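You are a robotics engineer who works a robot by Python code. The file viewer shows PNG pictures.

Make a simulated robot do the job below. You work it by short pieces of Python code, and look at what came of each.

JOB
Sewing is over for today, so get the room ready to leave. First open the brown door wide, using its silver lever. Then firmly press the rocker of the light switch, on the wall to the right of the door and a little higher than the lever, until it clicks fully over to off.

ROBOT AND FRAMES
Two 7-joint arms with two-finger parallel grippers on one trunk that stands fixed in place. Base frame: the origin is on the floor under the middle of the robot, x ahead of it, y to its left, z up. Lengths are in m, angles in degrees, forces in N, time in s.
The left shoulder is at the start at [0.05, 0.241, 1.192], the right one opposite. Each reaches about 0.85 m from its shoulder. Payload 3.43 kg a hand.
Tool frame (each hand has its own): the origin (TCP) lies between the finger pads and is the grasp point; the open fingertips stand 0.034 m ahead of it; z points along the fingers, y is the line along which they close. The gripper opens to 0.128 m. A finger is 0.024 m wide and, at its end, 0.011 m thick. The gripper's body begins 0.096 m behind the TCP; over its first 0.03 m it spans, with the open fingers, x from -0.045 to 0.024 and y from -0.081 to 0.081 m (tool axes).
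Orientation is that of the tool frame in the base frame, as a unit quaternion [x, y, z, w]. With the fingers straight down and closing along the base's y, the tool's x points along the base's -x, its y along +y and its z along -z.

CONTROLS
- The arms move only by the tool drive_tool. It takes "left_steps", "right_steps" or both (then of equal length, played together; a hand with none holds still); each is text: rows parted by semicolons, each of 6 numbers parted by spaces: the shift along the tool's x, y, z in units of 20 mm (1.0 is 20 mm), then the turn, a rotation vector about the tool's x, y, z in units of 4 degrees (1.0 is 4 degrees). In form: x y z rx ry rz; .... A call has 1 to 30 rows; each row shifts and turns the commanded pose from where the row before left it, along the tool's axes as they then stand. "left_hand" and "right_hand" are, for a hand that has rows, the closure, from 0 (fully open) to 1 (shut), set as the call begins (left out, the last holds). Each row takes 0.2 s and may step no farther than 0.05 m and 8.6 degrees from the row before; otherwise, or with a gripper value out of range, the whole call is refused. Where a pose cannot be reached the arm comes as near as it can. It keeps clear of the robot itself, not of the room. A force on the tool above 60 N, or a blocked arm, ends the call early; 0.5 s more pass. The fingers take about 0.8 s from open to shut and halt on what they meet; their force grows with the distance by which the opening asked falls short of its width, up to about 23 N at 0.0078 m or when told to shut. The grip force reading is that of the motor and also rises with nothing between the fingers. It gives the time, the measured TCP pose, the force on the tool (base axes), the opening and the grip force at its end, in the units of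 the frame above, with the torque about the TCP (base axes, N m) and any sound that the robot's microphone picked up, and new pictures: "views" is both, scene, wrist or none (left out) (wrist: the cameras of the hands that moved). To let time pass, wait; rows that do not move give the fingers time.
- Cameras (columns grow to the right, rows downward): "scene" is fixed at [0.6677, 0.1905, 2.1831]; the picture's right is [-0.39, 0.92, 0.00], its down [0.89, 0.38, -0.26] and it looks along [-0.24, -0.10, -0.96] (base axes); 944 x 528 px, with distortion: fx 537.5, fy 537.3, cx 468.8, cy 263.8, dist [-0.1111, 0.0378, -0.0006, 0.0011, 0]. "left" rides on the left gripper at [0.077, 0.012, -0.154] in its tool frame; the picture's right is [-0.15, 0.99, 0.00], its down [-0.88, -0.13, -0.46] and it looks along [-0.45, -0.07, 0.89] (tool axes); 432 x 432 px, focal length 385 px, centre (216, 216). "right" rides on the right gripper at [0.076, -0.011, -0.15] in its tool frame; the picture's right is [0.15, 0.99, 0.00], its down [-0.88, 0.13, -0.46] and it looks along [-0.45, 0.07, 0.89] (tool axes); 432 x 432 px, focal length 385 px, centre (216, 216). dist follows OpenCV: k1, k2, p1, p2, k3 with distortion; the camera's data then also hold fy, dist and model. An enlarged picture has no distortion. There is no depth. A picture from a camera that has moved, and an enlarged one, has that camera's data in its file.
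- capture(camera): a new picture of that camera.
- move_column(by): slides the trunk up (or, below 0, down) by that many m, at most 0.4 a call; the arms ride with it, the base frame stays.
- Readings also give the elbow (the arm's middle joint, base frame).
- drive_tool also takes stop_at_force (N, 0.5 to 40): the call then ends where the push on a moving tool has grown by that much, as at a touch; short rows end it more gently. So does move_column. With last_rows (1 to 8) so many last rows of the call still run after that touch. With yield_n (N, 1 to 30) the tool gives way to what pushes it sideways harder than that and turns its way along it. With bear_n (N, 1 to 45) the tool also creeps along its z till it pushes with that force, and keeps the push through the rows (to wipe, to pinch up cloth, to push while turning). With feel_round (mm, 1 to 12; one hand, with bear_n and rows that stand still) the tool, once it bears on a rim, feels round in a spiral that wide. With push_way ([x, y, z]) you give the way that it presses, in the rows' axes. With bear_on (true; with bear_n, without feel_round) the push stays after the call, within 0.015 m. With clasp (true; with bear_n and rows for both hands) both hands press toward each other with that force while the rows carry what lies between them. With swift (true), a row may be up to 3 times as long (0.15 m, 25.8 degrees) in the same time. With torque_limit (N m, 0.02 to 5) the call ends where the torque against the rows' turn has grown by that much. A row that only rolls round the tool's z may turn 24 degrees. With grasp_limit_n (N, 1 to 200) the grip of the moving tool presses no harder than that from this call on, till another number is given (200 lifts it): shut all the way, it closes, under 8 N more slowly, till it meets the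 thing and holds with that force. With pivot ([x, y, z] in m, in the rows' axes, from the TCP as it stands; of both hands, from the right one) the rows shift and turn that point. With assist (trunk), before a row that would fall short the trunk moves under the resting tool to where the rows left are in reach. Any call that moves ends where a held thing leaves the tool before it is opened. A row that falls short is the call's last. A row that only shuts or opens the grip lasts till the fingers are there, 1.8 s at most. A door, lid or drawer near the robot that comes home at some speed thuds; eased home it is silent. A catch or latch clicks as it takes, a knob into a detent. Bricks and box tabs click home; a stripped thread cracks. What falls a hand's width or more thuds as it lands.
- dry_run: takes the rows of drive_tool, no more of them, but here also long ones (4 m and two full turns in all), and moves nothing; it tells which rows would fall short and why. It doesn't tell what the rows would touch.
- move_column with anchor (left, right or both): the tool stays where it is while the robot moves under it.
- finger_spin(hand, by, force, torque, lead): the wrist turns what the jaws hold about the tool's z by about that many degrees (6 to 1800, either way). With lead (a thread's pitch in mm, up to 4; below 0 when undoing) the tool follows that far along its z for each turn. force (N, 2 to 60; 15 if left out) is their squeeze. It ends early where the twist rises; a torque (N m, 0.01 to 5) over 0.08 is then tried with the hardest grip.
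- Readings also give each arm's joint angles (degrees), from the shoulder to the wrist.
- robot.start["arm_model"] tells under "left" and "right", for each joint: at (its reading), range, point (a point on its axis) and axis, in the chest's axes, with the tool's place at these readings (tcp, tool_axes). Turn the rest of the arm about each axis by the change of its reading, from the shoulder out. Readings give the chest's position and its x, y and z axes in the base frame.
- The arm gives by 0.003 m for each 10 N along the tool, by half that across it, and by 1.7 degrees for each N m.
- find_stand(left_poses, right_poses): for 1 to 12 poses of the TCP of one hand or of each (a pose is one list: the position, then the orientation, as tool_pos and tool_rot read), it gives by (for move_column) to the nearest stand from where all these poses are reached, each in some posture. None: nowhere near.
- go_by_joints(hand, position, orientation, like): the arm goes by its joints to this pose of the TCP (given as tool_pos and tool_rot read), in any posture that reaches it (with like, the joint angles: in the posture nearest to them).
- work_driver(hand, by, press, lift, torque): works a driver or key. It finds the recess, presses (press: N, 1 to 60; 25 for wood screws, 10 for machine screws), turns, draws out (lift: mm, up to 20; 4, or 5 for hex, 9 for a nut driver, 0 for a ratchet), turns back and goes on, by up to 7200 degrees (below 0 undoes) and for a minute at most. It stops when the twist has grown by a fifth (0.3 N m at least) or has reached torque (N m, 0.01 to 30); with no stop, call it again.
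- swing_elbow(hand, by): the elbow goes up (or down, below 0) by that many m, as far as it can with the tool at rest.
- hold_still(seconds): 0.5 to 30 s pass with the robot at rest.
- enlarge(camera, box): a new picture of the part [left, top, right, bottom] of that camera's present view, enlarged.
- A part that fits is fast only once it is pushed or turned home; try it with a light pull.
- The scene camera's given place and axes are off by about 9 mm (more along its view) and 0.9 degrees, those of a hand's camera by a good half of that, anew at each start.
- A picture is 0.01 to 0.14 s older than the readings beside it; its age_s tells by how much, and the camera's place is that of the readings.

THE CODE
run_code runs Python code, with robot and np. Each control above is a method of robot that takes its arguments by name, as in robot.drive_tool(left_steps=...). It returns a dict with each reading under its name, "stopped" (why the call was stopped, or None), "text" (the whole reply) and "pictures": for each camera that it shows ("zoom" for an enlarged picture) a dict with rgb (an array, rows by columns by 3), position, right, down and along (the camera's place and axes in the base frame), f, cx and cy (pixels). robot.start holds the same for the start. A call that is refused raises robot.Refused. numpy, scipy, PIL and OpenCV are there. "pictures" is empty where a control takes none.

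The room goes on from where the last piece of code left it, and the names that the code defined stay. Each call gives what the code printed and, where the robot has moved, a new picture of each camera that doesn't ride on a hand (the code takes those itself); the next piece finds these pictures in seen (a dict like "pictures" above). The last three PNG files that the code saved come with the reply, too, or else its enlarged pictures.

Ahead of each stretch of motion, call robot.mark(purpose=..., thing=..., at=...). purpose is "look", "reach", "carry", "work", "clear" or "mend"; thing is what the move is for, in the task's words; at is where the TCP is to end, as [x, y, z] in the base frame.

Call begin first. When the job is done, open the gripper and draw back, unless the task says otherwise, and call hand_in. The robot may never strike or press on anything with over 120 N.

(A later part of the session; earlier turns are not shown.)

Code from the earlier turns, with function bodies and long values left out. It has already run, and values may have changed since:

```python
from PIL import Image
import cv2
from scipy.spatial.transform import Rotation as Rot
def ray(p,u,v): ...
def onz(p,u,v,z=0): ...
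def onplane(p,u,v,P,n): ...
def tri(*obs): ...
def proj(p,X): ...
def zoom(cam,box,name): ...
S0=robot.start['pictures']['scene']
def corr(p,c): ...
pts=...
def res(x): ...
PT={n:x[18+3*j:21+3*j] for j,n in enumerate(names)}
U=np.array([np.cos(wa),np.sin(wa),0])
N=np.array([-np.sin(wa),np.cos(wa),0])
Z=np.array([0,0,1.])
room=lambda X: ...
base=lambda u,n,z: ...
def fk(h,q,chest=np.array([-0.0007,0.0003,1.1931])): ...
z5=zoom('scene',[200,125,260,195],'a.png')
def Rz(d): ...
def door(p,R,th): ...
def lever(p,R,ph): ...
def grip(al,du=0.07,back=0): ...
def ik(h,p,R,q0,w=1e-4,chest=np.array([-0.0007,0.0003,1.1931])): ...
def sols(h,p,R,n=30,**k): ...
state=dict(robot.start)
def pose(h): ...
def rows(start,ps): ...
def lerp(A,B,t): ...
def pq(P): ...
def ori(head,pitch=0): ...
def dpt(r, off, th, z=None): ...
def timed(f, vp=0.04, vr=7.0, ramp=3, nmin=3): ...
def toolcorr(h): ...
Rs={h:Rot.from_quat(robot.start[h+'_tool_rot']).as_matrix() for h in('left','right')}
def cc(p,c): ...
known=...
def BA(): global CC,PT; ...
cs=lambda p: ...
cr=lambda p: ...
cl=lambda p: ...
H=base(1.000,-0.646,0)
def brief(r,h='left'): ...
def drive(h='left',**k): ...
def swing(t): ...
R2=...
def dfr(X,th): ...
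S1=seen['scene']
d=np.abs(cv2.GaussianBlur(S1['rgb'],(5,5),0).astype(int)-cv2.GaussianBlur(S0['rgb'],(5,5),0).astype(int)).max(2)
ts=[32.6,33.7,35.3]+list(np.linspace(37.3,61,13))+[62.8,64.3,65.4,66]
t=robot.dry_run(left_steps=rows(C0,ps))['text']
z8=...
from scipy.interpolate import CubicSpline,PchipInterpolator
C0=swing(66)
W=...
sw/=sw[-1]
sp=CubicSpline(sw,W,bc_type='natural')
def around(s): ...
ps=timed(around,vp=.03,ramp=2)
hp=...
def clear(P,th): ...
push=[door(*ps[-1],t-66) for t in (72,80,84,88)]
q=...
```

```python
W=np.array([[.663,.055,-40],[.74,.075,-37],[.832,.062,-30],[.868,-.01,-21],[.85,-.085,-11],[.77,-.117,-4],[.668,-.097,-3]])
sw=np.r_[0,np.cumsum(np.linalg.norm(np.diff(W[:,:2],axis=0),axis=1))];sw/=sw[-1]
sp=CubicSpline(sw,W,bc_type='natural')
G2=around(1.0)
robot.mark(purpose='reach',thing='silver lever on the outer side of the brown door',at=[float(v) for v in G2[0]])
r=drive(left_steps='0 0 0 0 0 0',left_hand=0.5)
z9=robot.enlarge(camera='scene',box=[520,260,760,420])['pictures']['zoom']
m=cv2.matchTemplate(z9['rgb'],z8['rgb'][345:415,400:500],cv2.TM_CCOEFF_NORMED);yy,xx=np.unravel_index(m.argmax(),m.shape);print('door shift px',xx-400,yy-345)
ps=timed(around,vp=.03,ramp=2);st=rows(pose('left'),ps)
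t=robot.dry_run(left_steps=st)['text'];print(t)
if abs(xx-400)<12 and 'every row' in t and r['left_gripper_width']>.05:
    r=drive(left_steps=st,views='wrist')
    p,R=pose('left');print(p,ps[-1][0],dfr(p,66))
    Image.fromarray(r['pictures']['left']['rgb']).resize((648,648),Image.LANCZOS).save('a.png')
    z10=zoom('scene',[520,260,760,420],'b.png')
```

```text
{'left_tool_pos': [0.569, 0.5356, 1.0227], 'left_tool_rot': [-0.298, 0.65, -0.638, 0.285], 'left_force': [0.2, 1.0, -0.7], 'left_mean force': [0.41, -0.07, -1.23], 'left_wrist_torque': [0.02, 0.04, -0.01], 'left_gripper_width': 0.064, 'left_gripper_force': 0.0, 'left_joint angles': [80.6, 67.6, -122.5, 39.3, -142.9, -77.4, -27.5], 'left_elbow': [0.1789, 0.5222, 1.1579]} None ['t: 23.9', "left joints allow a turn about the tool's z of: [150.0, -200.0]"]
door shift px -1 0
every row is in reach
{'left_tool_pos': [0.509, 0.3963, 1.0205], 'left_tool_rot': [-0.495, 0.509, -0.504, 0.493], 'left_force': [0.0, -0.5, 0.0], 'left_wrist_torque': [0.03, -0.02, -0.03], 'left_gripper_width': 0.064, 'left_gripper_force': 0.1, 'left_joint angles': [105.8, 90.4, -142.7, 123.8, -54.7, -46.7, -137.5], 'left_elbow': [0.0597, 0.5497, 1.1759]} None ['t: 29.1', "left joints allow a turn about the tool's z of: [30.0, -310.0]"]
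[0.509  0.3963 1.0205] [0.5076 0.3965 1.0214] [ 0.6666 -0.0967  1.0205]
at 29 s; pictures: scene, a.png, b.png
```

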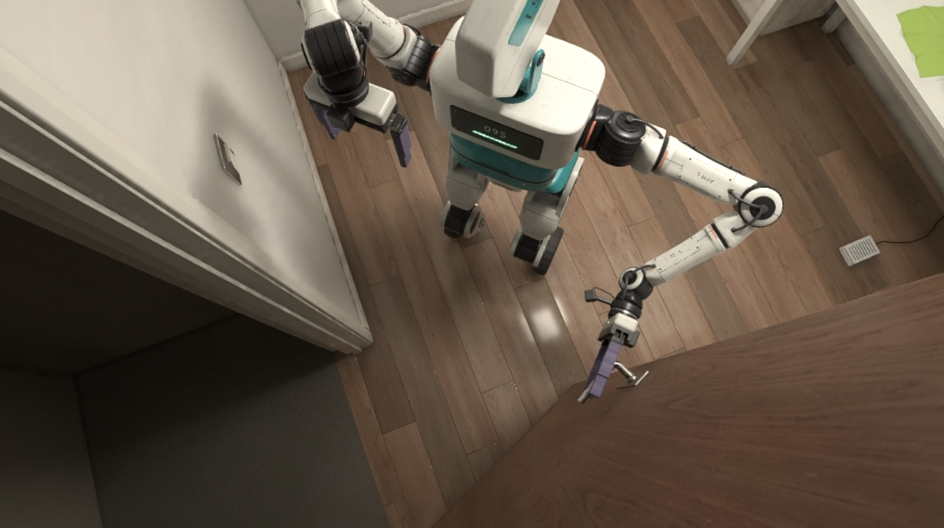

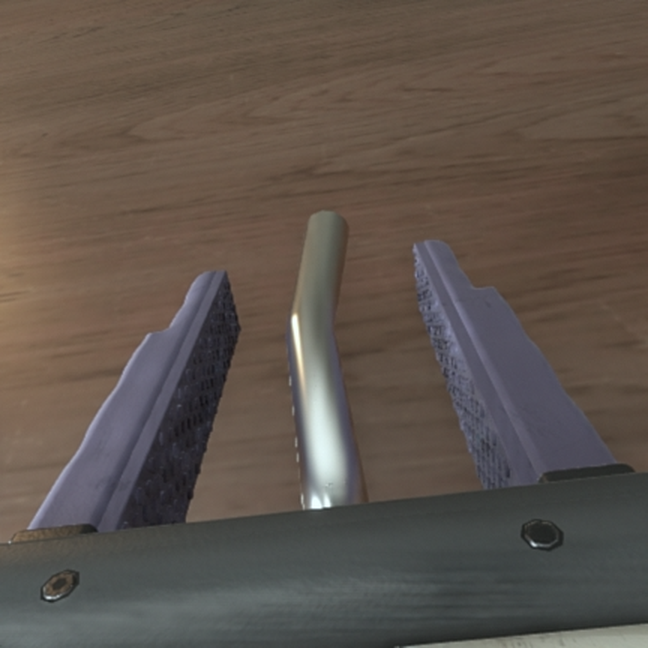

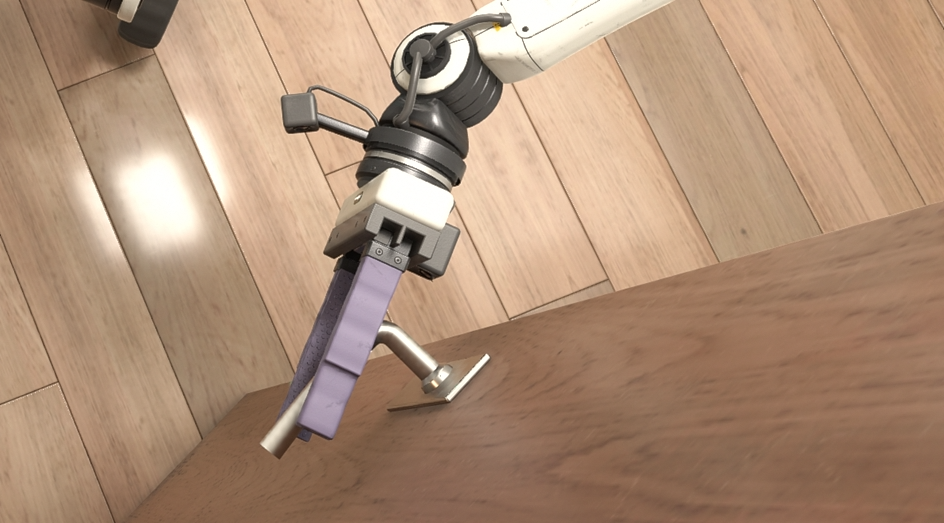

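```python
sw2=lambda t:(dpt(.668,-.097,t,1.0214),ori(np.interp(t,[66,87],[-3,-13])))
robot.mark(purpose='work',thing='brown door, by its silver lever',at=[float(v) for v in sw2(87)[0]])
r=drive(left_steps='0 0 0 0 0 0',left_hand=1.0)
ts=[66.5,67.6,69.2]+list(np.linspace(71.1,82.4,7))+[84,85.4,86.4,87]
ps=[sw2(t) for t in ts];st=rows(sw2(66),ps)
t=robot.dry_run(left_steps=st)['text'];print(t)
if 'every row' in t and .012<r['left_gripper_width']<.03:
    r=drive(left_steps=st,views='wrist')
    p,R=pose('left');print(p,ps[-1][0],dfr(p,87))
    Image.fromarray(r['pictures']['left']['rgb']).resize((648,648),Image.LANCZOS).save('a.png')
    z11=zoom('scene',[600,360,840,520],'b.png')
```

```text
{'left_tool_pos': [0.5087, 0.3968, 1.021], 'left_tool_rot': [-0.494, 0.512, -0.503, 0.49], 'left_force': [-2.2, -0.2, 5.0], 'left_mean force': [0.02, 0.24, 1.05], 'left_wrist_torque': [0.15, 0.51, 0.04], 'left_gripper_width': 0.0198, 'left_gripper_force': 22.9, 'left_joint angles': [106.2, 91.3, -142.1, 123.9, -54.3, -44.9, -138.2], 'left_elbow': [0.0599, 0.5482, 1.1778]} None ['t: 30.2', "left joints allow a turn about the tool's z of: [30.0, -310.0]"]
every row is in reach
{'left_tool_pos': [0.6077, 0.6209, 1.0208], 'left_tool_rot': [-0.45, 0.56, -0.54, 0.439], 'left_force': [6.1, -2.9, 4.4], 'left_wrist_torque': [0.33, 0.67, -0.14], 'left_gripper_width': 0.0191, 'left_gripper_force': 23.2, 'left_joint angles': [87.1, 73.8, -126.1, 53.1, -124.9, -47.3, -42.2], 'left_elbow': [0.1506, 0.5336, 1.1752]} None ['t: 33.4', "left joints allow a turn about the tool's z of: [130.0, -220.0]"]
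[0.6077 0.6209 1.0208] [0.6058 0.622  1.0214] [ 0.6659 -0.0966  1.0208]
at 33 s; pictures: scene, a.png, b.png
```

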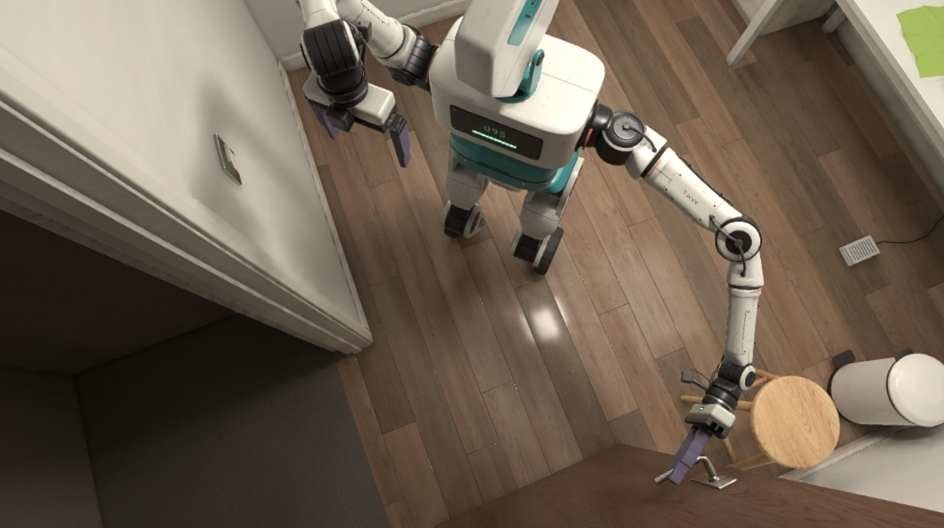

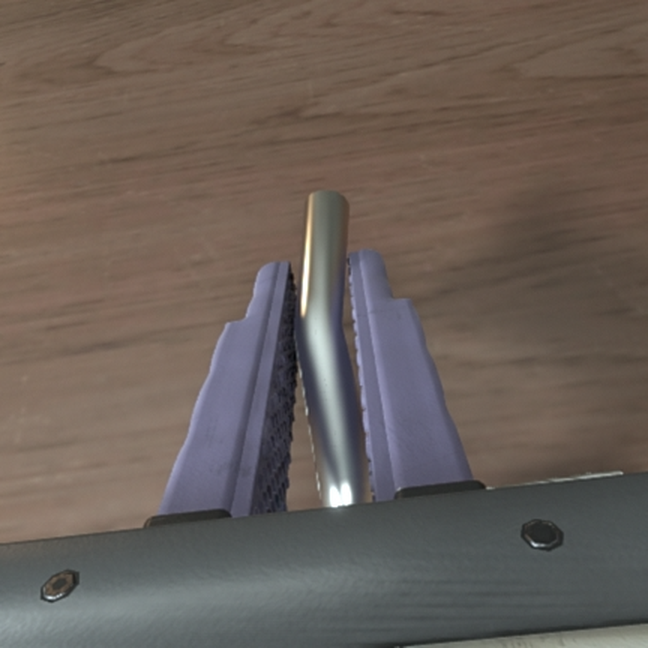

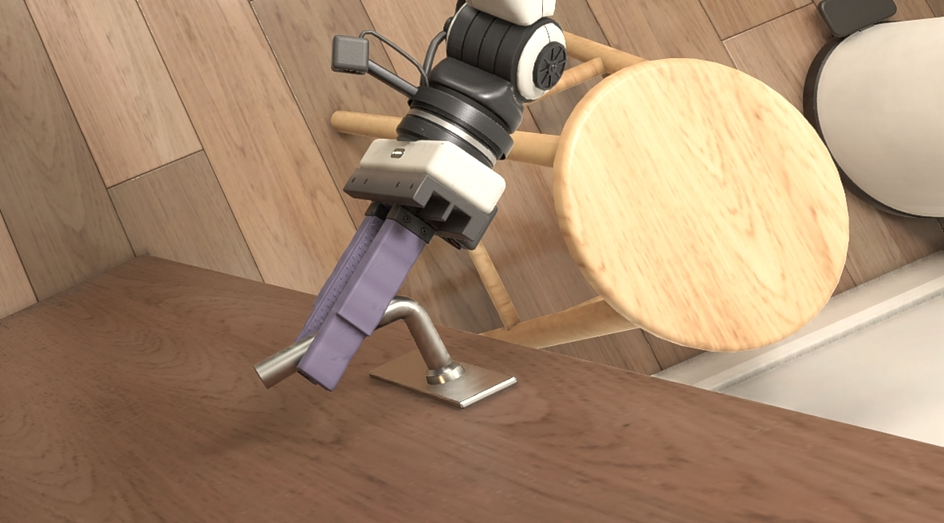

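```python
print('edge floor',dfr(onz(cs(z11),145,255,.008),87))
for uv,nn in [((366,70),-.645),((438,322),-.645),((568,443),-.645),((503,210),-.645),((426,146),-.645),((464,275),-.645),((443,141),-.637),((483,270),-.637),((546,363),-.642),((501,350),-.645)]:
    print(uv,room(onplane(cs(z5),*uv,nn*N,N)))
K=base(-0.035,-0.638,1.218)
def rori(head,pitch,roll=0):
    f=np.array([np.cos(np.radians(head)),np.sin(np.radians(head)),0]);c,s=np.cos(np.radians(pitch)),np.sin(np.radians(pitch))
    z=c*f-s*Z;x=-c*Z-s*f
    return np.c_[x,np.cross(z,x),z]@Rz(roll)
A=pose('right')
for head in(-45,-30,-60):
  for pitch in(10,20,30,40):
    R=rori(head,pitch);p=K-R@[-.012,0,.034]
    t=robot.dry_run(right_steps=rows(A,[(p+.05*N,R),(p-.01*N,R),(p+.08*N+.03*Z,R)]))['text'];print(head,pitch,t[:200])
```

```text
edge floor [ 0.7844 -0.0295  0.008 ]
(366, 70) [-0.0942 -0.645   1.2287]
(438, 322) [-0.0128 -0.645   1.2258]
(568, 443) [-0.0123 -0.645   1.1435]
(503, 210) [-0.0939 -0.645   1.1436]
(426, 146) [-0.0871 -0.645   1.1964]
(464, 275) [-0.0445 -0.645   1.1942]
(443, 141) [-0.0804 -0.637   1.2057]
(483, 270) [-0.0391 -0.637   1.2019]
(546, 363) [-0.0342 -0.642   1.153 ]
(501, 350) [-0.0263 -0.645   1.1802]
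-45 10 right hand would fall short: row 1, 2, 3 (row 1: joint 4 at its end (1 is at the shoulder); short by 0.072 m and 21.0 degrees; the last pose is in reach with the trunk moved by -0.1 m; with assist the
-45 20 right hand would fall short: row 1, 2, 3 (row 1: joint 4, 6 at its end (1 is at the shoulder); short by 0.041 m and 11.0 degrees; the last pose is in reach with the trunk moved by -0.05 m; with assist
-45 30 every row is in reach
-45 40 every row is in reach
-30 10 right hand would fall short: row 1, 2, 3 (row 1: joint 4 at its end (1 is at the shoulder); short by 0.084 m and 23.0 degrees; the last pose is in reach with the trunk moved by -0.15 m; with assist th
-30 20 right hand would fall short: row 1, 2, 3 (row 1: joint 4 at its end (1 is at the shoulder); short by 0.054 m and 13.0 degrees; the last pose is in reach with the trunk moved by -0.1 m; with assist the
-30 30 right hand would fall short: row 1, 3 (row 1: joint 4 at its end (1 is at the shoulder); short by 0.01 m and 2.0 degrees; the last pose is in reach with the trunk moved by -0.05 m; with assist the rob
-30 40 every row is in reach
-60 10 right hand would fall short: row 1, 2, 3 (row 1: joint 4, 6 at its end (1 is at the shoulder); short by 0.033 m and 10.0 degrees; the last pose is in reach with the trunk moved by -0.05 m; with assist
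-60 20 every row is in reach
-60 30 every row is in reach
-60 40 every row is in reach
at 33 s; pictures: scene
```

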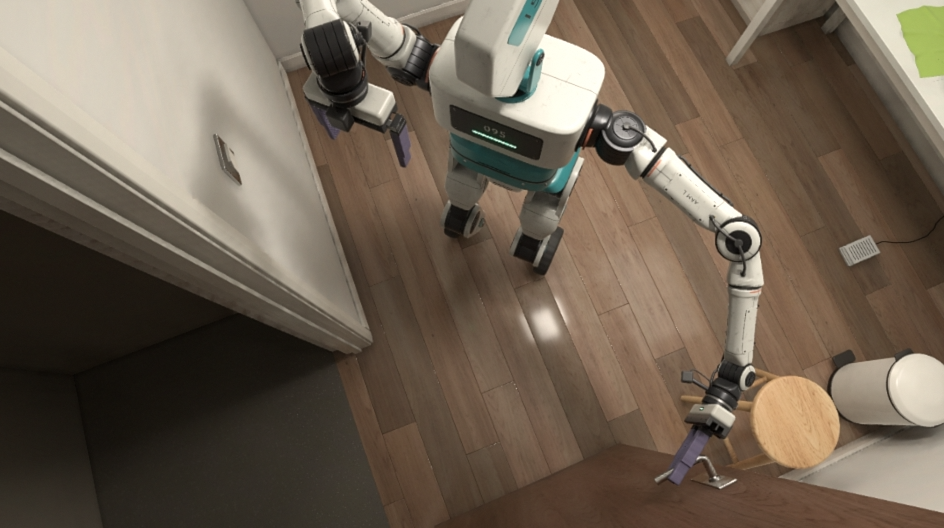

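```python
A=pose('left');B=(dpt(.80,-.215,87,1.03),ori(-8))
ps=timed(lambda s:lerp(A,B,s),vp=.035,ramp=2);t=robot.dry_run(left_steps=rows(A,ps))['text'];print(t,B[0])
assert 'every row' in t
robot.mark(purpose='clear',thing='silver lever of the brown door',at=[float(v) for v in B[0]])
r=drive(left_steps='0 0 0 0 0 0',left_hand=0.0)
r=drive(left_steps=rows(pose('left'),ps))
zdoor=zoom('scene',[600,360,840,520],'b.png')
K=base(-0.055,-0.638,1.195);RR=rori(-46,31)
TIP=np.array([-.012,0,.034])
Pk=K-RR@TIP;pre2=(Pk+.06*N+.04*Z,RR)
A=pose('right');ps=timed(lambda s:lerp(A,pre2,s),vp=.035,vr=6.5);st=rows(A,ps)
print([round(room(P[0]+P[1]@TIP)[1],3) for P in ps])
t=robot.dry_run(right_steps=rows(A,ps+[(Pk+.012*N,RR),(Pk-.012*N,RR)]))['text'];print(t)
if 'every row' in t:
    robot.mark(purpose='reach',thing='rocker of the light switch',at=[float(v) for v in Pk+.012*N])
    r=drive('right',right_steps=st,right_hand=1.0,views='wrist')
    R3=r['pictures']['right'];R3['M']=pose('right')[1]@Rs['right'].T
    Image.fromarray(R3['rgb']).resize((864,864),Image.LANCZOS).save('a.png')
    z12=zoom('scene',[190,100,310,200],'c.png')
```

```text
every row is in reach [0.4288 0.6236 1.03  ]
{'left_tool_pos': [0.6083, 0.6198, 1.0222], 'left_tool_rot': [-0.449, 0.565, -0.535, 0.439], 'left_force': [0.0, 0.0, 0.2], 'left_mean force': [0.09, -0.04, 0.25], 'left_wrist_torque': [-0.01, 0.02, 0.03], 'left_gripper_width': 0.1276, 'left_gripper_force': 0.0, 'left_joint angles': [88.2, 74.2, -126.2, 53.8, -126.4, -46.0, -41.8], 'left_elbow': [0.1505, 0.5345, 1.1756]} None ['t: 35.4', "left joints allow a turn about the tool's z of: [130.0, -220.0]"]
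{'left_tool_pos': [0.4232, 0.6296, 1.0216], 'left_tool_rot': [0.462, -0.521, 0.544, -0.468], 'left_force': [-0.5, -0.2, 0.5], 'left_wrist_torque': [-0.02, 0.01, 0.0], 'left_gripper_width': 0.1276, 'left_gripper_force': 0.0, 'left_joint angles': [82.7, 106.7, -119.9, 84.9, -128.9, -48.5, -54.1], 'left_elbow': [-0.0231, 0.5443, 1.191]} None ['t: 37.5', "left joints allow a turn about the tool's z of: [140.0, -230.0]"]
[np.float64(-0.364), np.float64(-0.373), np.float64(-0.388), np.float64(-0.407), np.float64(-0.426), np.float64(-0.445), np.float64(-0.463), np.float64(-0.482), np.float64(-0.5), np.float64(-0.518), np.float64(-0.535), np.float64(-0.553), np.float64(-0.565), np.float64(-0.574), np.float64(-0.578)]
right hand would fall short: row 13, 14, 15 (row 13: joint 1, 6 at its end (1 is at the shoulder); short by 0.004 m and 1.0 degrees; another posture of the arm reaches the last pose; with assist the robot looks for a place from which the rows are in reach)
at 37 s; pictures: scene, b.png
```

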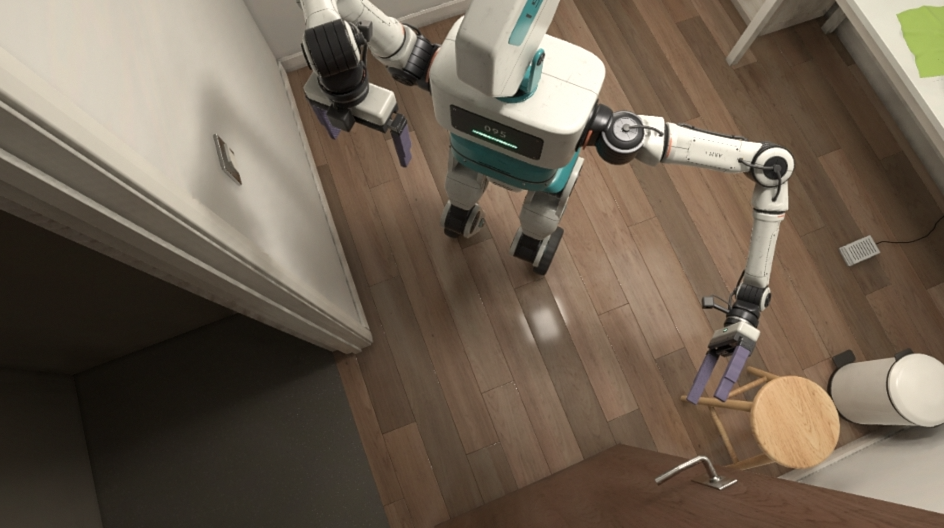

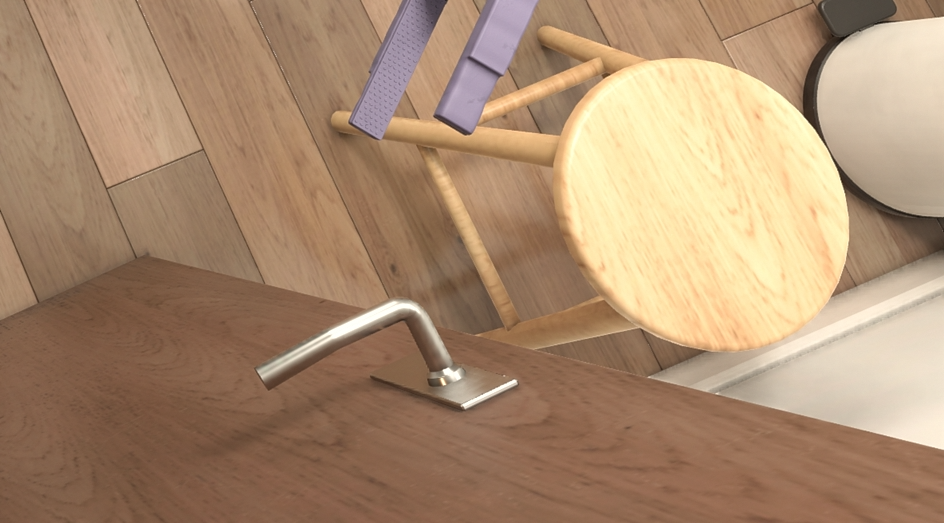

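```python
A=pose('right')
for head in(-46,-53,-60):
  for pitch in(25,32,39):
   for up in (.015,.035):
    RR=rori(head,pitch);Pk=K-RR@TIP;pre2=(Pk+.05*N+up*Z,RR)
    ps=timed(lambda s:lerp(A,pre2,s),vp=.035,vr=6.5)
    print(head,pitch,up,robot.dry_run(right_steps=rows(A,ps+[(Pk+.012*N,RR),(Pk-.012*N,RR),(Pk+.09*N+.05*Z+.04*U,RR)]))['text'][:130])
```

```text
-46 25 0.015 right hand would fall short: row 14, 15, 16, 17, 19 (row 14: joint 4, 6 at its end (1 is at the shoulder); short by 0.017 m and 4.
-46 25 0.035 right hand would fall short: row 15, 16, 17, 19 (row 15: joint 1, 4, 6 at its end (1 is at the shoulder); short by 0.012 m and 3.0
-46 32 0.015 every row is in reach
-46 32 0.035 every row is in reach
-46 39 0.015 every row is in reach
-46 39 0.035 every row is in reach
-53 25 0.015 right hand would fall short: row 15, 16 (row 15: joint 4, 6 at its end (1 is at the shoulder); short by 0.012 m and 3.0 degrees; a
-53 25 0.035 right hand would fall short: row 15, 16 (row 15: joint 1, 4, 6 at its end (1 is at the shoulder); short by 0.007 m and 2.0 degrees
-53 32 0.015 every row is in reach
-53 32 0.035 right hand would fall short: row 15 (row 15: joint 1, 6 at its end (1 is at the shoulder); short by 0.006 m and 2.0 degrees; anoth
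-53 39 0.015 every row is in reach
-53 39 0.035 every row is in reach
-60 25 0.015 every row is in reach
-60 25 0.035 every row is in reach
-60 32 0.015 every row is in reach
-60 32 0.035 every row is in reach
-60 39 0.015 every row is in reach
-60 39 0.035 every row is in reach
at 37 s; pictures: scene
```

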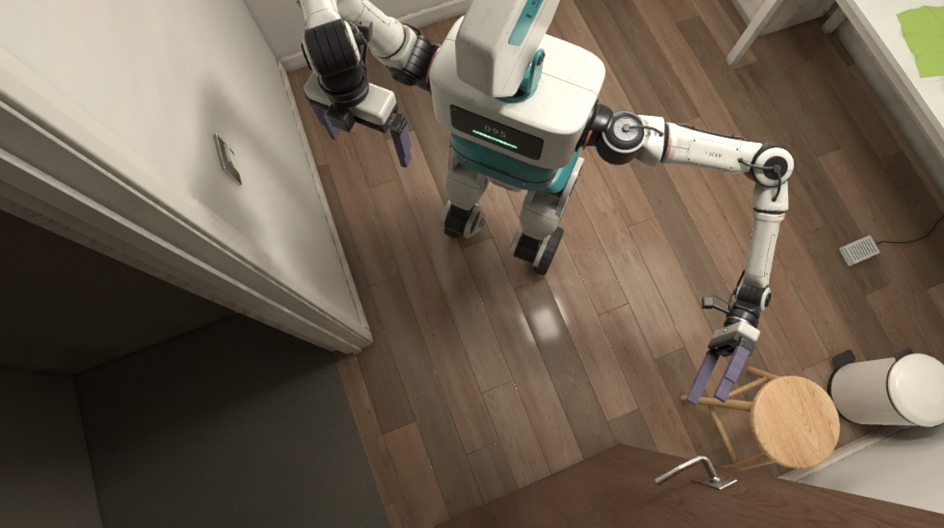

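```python
RR=rori(-46,37);Pk=K-RR@TIP;pre2=(Pk+.05*N+.03*Z,RR)
A=pose('right');ps=timed(lambda s:lerp(A,pre2,s),vp=.035,vr=6.5);st=rows(A,ps)
t=robot.dry_run(right_steps=rows(A,ps+[(Pk+.012*N,RR),(Pk-.012*N,RR)]))['text'];print(t)
if 'every row' in t:
    robot.mark(purpose='reach',thing='rocker of the light switch',at=[float(v) for v in Pk+.012*N])
    r=drive('right',right_steps=st,right_hand=1.0,views='wrist')
    R3=r['pictures']['right'];R3['M']=pose('right')[1]@Rs['right'].T
    Image.fromarray(R3['rgb']).resize((864,864),Image.LANCZOS).save('a.png')
    z12=zoom('scene',[190,100,310,200],'c.png')
```

```text
every row is in reach
{'right_tool_pos': [0.351, -0.4324, 1.2361], 'right_tool_rot': [0.349, 0.823, -0.174, 0.412], 'right_force': [-0.8, 0.1, -0.5], 'right_wrist_torque': [-0.02, -0.05, -0.03], 'right_gripper_width': 0.0, 'right_gripper_force': 16.0, 'right_joint angles': [168.9, 77.3, -123.3, 137.6, -103.2, 115.4, -94.0], 'right_elbow': [0.0761, -0.5392, 1.2707]} None ['t: 40.8', "right joints allow a turn about the tool's z of: [260.0, -70.0]"]
at 41 s; pictures: scene, a.png, c.png
```

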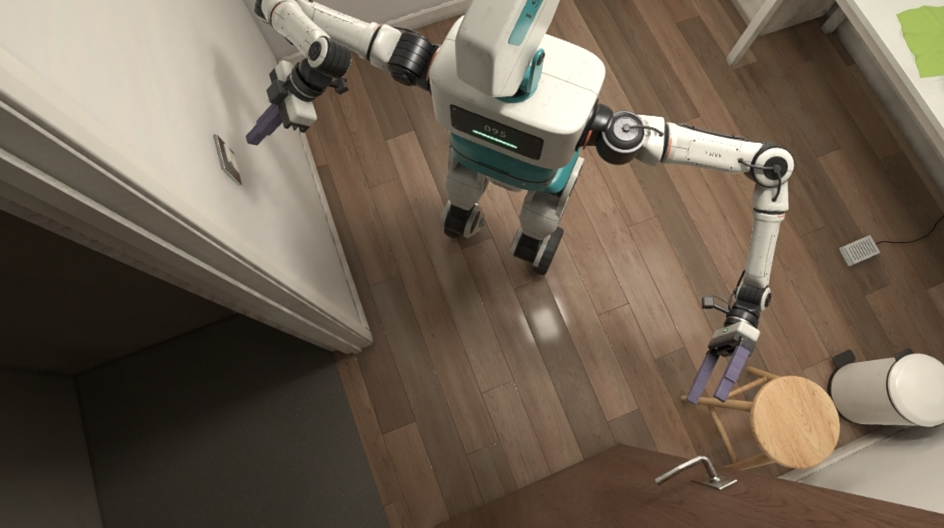

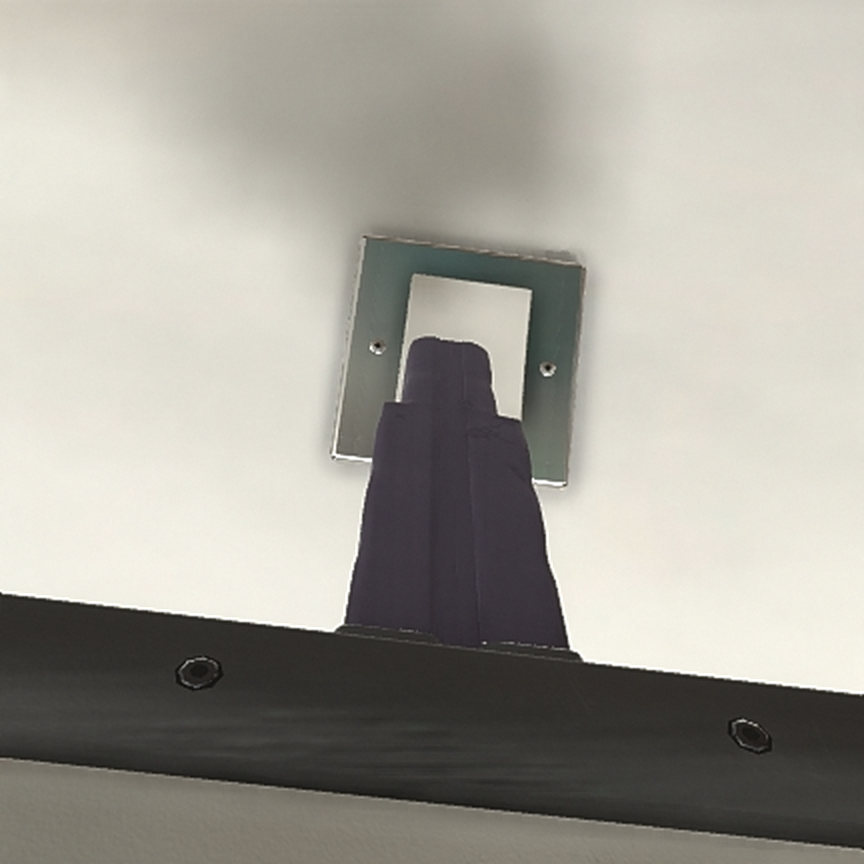

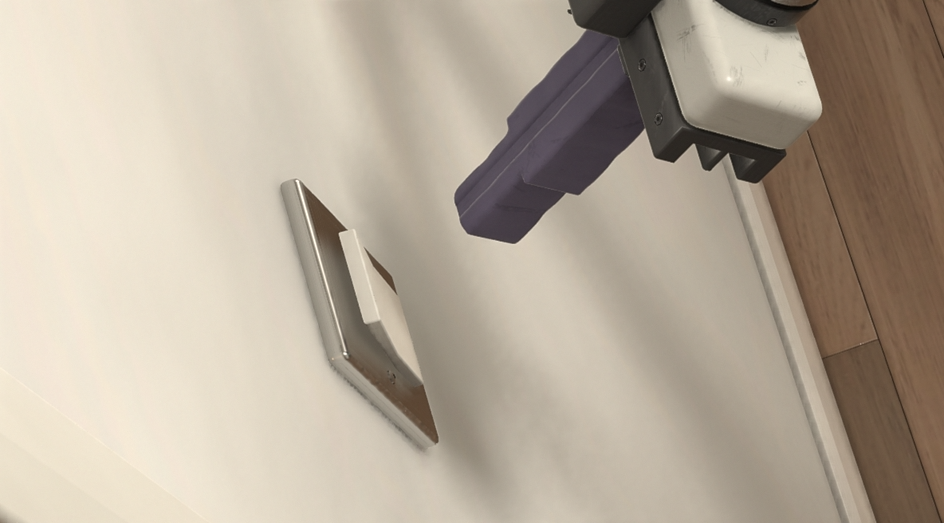

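```python
ob=dict(tl=((366,70),(334,456)),tr=((438,322),(565,485)),br=((568,443),(584,266)),bl=((503,210),(364,237)),screw=((501,350),(547,369)),rb=((546,363),(532,289)))
for n,(s_,w_) in ob.items():
    X,e=tri((cs(z5),*s_),(cr(R3),w_[0]/2,w_[1]/2));print(n,room(X),e)
    pts[n]=(0,[('s',z5,*s_),('r',R3,w_[0]/2,w_[1]/2)])
p,R=pose('right')
print('tip',room(p+R@TIP),proj(cs(z12),p+R@TIP),proj(cs(z12),p+R@[.012,.011,.034]),2*proj(cr(R3),p+R@[.012,0,.034]))
known+=[('s',z12,(459,218),p+R@TIP),('s',z12,(516,243),p+R@[.012,.011,.034]),('r',R3,(449/2,340/2),p+R@[.012,0,.034])]
BA()
print('tip',proj(cs(z12),p+R@TIP),proj(cs(z12),p+R@[.012,.011,.034]),2*proj(cr(R3),p+R@[.012,0,.034]))
cen=np.mean([room(PT[n]) for n in('tl','tr','br','bl')],0);print('centre',cen)
ur=room(PT['rb'])[0]
for uv in [(483,270),(464,275),(508,318),(546,363)]:print(uv,room(onplane(cs(z5),*uv,ur*U,U)),room(onz(cs(z5),*uv,2*cen[2]-PT['rb'][2])))
```

```text
tl [-0.0895 -0.6431  1.2341] [0.0006, 0.0006]
tr [-0.0076 -0.6423  1.2337] [0.0002, 0.0002]
br [-0.0077 -0.6426  1.1517] [0.0002, 0.0002]
bl [-0.089  -0.6426  1.1522] [0.0007, 0.0007]
screw [-0.0182 -0.6408  1.1933] [0.0001, 0.0001]
rb [-0.0269 -0.6383  1.1651] [0.0, 0.0]
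tip [-0.055  -0.5886  1.2253] [459.1767 220.9928] [519.3973 255.2362] [460.3101 337.7071]
43.052884899500505 [ 1.2 -1.5  0.  -1.8  0.7 -1.3 -1.3 -1.1 -1.2  0.3 -1.3  0.3 -0.8  0.4
  1.3  0.5  1.2 -0.6  0.4 -0.4 -0.4 -0.5  0.8  0.6 -1.9 -0.1 -0.8  0.5
  0.4 -0.1 -0.6  0.1 -0.1  0.2  0.5  1.9  1.8 -0.3]
s [-0.8831 -0.8655  1.2825] [-0.0162  0.      0.0074]
r [-0.6254 -0.4989 -0.2533] [-0.0081 -0.002   0.0081]
l [ 0.0704  0.3791 -0.1524] [-0.0034  0.0011 -0.0019]
F1 [ 0.5683 -0.5859 -0.0002]
F2 [ 0.269  -0.4059 -0.    ]
F4 [ 0.7567 -0.4406 -0.    ]
F5 [ 0.7566 -0.303   0.    ]
F6 [ 0.5567 -0.3015  0.0001]
F7 [ 0.5565 -0.1635  0.0001]
C [ 1.2996 -0.6352 -0.    ]
F8 [ 1.1823 -0.4454  0.    ]
F9 [ 1.1849 -0.5804 -0.0002]
AH [ 1.007  -0.6542  0.0002]
AL [ 0.2177 -0.6562 -0.0001]
tip [ 0.3919 -0.5978  1.0157]
key [ 0.2765 -0.6455  0.9651]
p1 [ 0.2558 -0.6467  1.0778]
p2 [ 0.2958 -0.6463  1.0783]
p3 [ 0.2968 -0.647   0.9309]
hinge [ 1.0008 -0.6478  0.2529]
kink [ 0.3372 -0.5907  1.0235]
rose [ 0.2758 -0.6418  1.0198]
tl [-0.0887 -0.6431  1.2337]
tr [-0.0068 -0.6422  1.2335]
br [-0.007  -0.6426  1.1515]
bl [-0.0885 -0.6426  1.1521]
screw [-0.0175 -0.6408  1.193 ]
rb [-0.0261 -0.6383  1.1649]
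tip [458.4319 218.8321] [518.7644 253.1634] [457.3768 338.422 ]
centre [-0.0478 -0.6426  1.1927]
(483, 270) [-0.0261 -0.631   1.2205] [-0.0261 -0.631   1.2206]
(464, 275) [-0.0261 -0.6362  1.2211] [-0.0265 -0.6364  1.2206]
(508, 318) [-0.0261 -0.6364  1.1935] [-0.0093 -0.6279  1.2206]
(546, 363) [-0.0261 -0.6384  1.1646] [ 0.0078 -0.6212  1.2206]
at 41 s; pictures: none, as the robot has not moved
```

```python
K=base(-0.048,-0.633,1.2115);Pk=K-RR@TIP
A=pose('right');B=(Pk+.010*N,RR)
ps=timed(lambda s:lerp(A,B,s),vp=.02,ramp=2)
pr=[(Pk+d*N,RR) for d in (.007,.004,.002,0,-.0015,-.003,-.0045,-.006,-.0075,-.009,-.0105,-.012,-.0135,-.015)]
t=robot.dry_run(right_steps=rows(A,ps+pr))['text'];print(t)
assert 'every row' in t
r=drive('right',right_steps=rows(A,ps))
p,R=pose('right');tp=room(p+R@TIP);print(tp)
if abs(tp[2]-1.2115)<.004 and abs(tp[0]+.048)<.006:
    robot.mark(purpose='work',thing='rocker of the light switch',at=[float(v) for v in Pk-.006*N])
    r=drive('right',right_steps=rows((p,R),pr),stop_at_force=12,views='wrist')
    p,R=pose('right');print(room(p+R@TIP))
    Image.fromarray(r['pictures']['right']['rgb']).resize((648,648),Image.LANCZOS).save('a.png')
    z13=zoom('scene',[200,125,260,195],'c.png')
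```

```text
every row is in reach
{'right_tool_pos': [0.3785, -0.4535, 1.2206], 'right_tool_rot': [0.351, 0.823, -0.175, 0.41], 'right_force': [-0.1, 0.0, 0.3], 'right_wrist_torque': [-0.01, -0.03, 0.03], 'right_gripper_width': 0.0, 'right_gripper_force': 16.3, 'right_joint angles': [155.4, 80.2, -115.8, 134.2, -111.6, 112.9, -98.4], 'right_elbow': [0.0855, -0.5433, 1.2508]} None ['t: 42.1', "right joints allow a turn about the tool's z of: [270.0, -70.0]"]
[-0.0505 -0.6229  1.2097]
{'right_tool_pos': [0.3908, -0.4609, 1.2242], 'right_tool_rot': [0.35, 0.825, -0.175, 0.408], 'right_force': [-3.4, 2.5, 1.5], 'right_wrist_torque': [0.0, 0.01, -0.04], 'right_gripper_width': 0.0, 'right_gripper_force': 16.6, 'right_joint angles': [154.0, 79.9, -115.9, 131.4, -113.1, 111.2, -100.5], 'right_elbow': [0.0868, -0.5408, 1.2517]} stopped in row 12 (right hand): the force on the tool changed by as much as was asked; the commanded pose now lies on the row's line, as far along as the tool got ['t: 45.0', "right joints allow a turn about the tool's z of: [270.0, -70.0]", 'heard: click', "stopped in row 12 (right hand): the force on the tool changed by as much as was asked; the commanded pose now lies on the row's line, as far along as the tool got"]
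[-0.0469 -0.6368  1.2131]
at 45 s; pictures: scene, a.png, c.png
```

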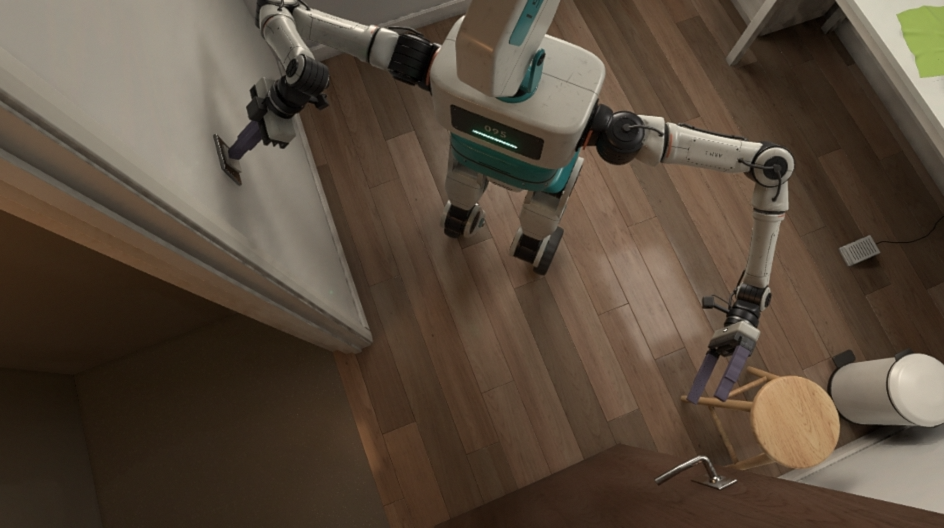

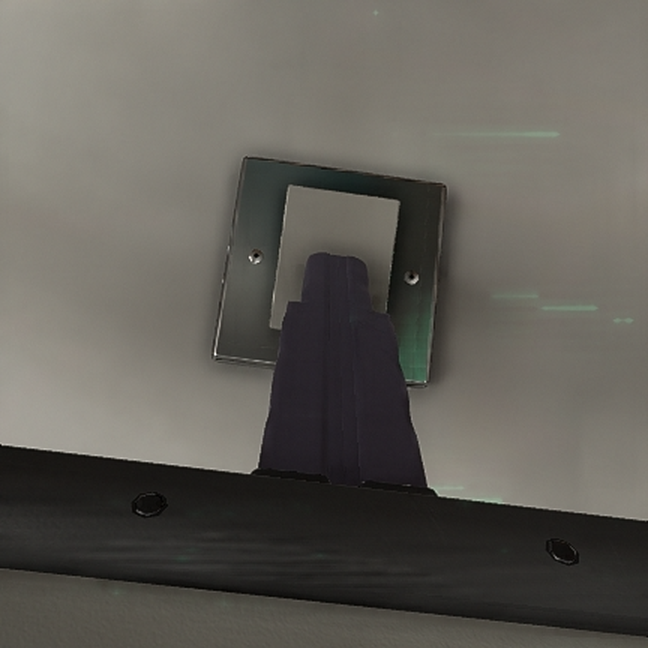

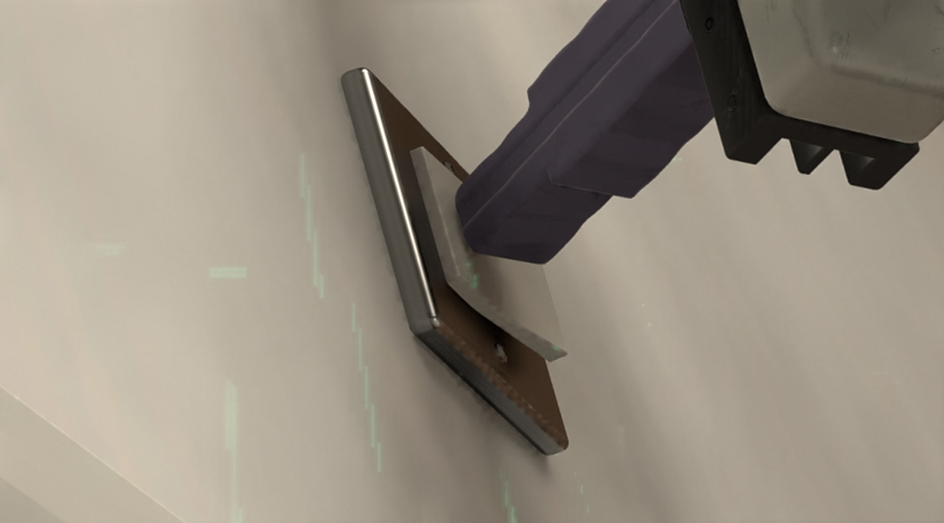

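```python
A=pose('right');B=(A[0]+.11*N+.05*U+.04*Z,rori(-46,50))
def out(s):
    P=lerp(A,B,s*s);return A[0]+.11*N*s+(.05*U+.04*Z)*s*s,P[1]
ps=timed(out,vp=.03,ramp=1);st=rows(A,ps)
t=robot.dry_run(right_steps=st)['text'];print(t)
if 'every row' in t:
    robot.mark(purpose='clear',thing='rocker of the light switch',at=[float(v) for v in B[0]])
    r=drive('right',right_steps=st,right_hand=0.0,views='wrist')
    Image.fromarray(r['pictures']['right']['rgb']).resize((648,648),Image.LANCZOS).save('a.png')
    z14=zoom('scene',[200,125,260,195],'b.png');z15=zoom('scene',[600,360,840,520],'c.png')
```

```text
every row is in reach
{'right_tool_pos': [0.3488, -0.3477, 1.2645], 'right_tool_rot': [0.368, 0.864, -0.133, 0.316], 'right_force': [0.1, -0.4, -0.3], 'right_wrist_torque': [-0.01, 0.04, -0.05], 'right_gripper_width': 0.1279, 'right_gripper_force': 0.1, 'right_joint angles': [159.5, 59.2, -109.3, 124.8, -79.4, 115.5, -82.2], 'right_elbow': [0.1143, -0.4983, 1.3527]} None ['t: 46.6', "right joints allow a turn about the tool's z of: [250.0, -90.0]"]
at 47 s; pictures: scene, a.png, b.png, c.png
```

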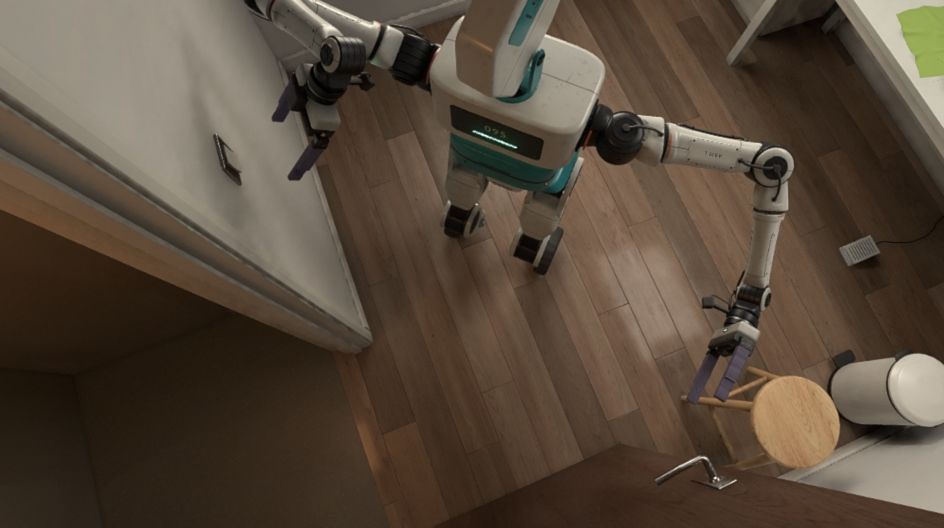

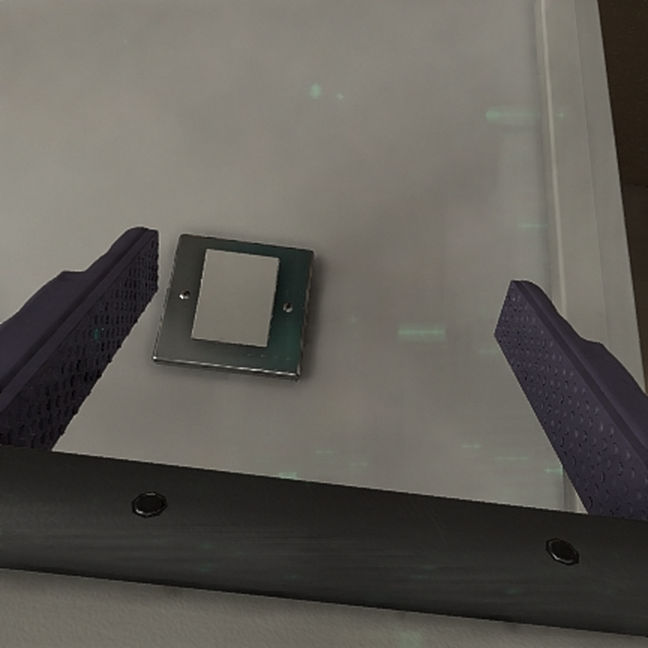

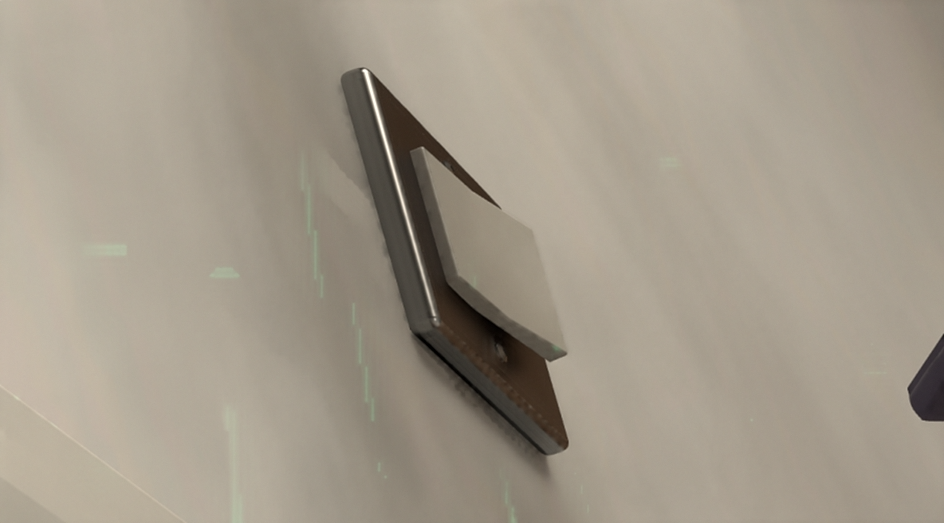

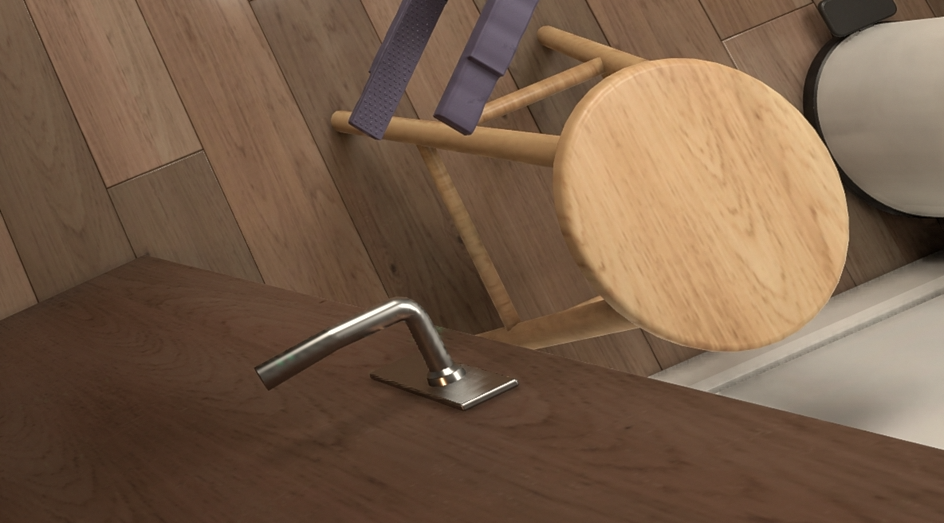

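Request:
hand_in()

```text
Handed in.
```

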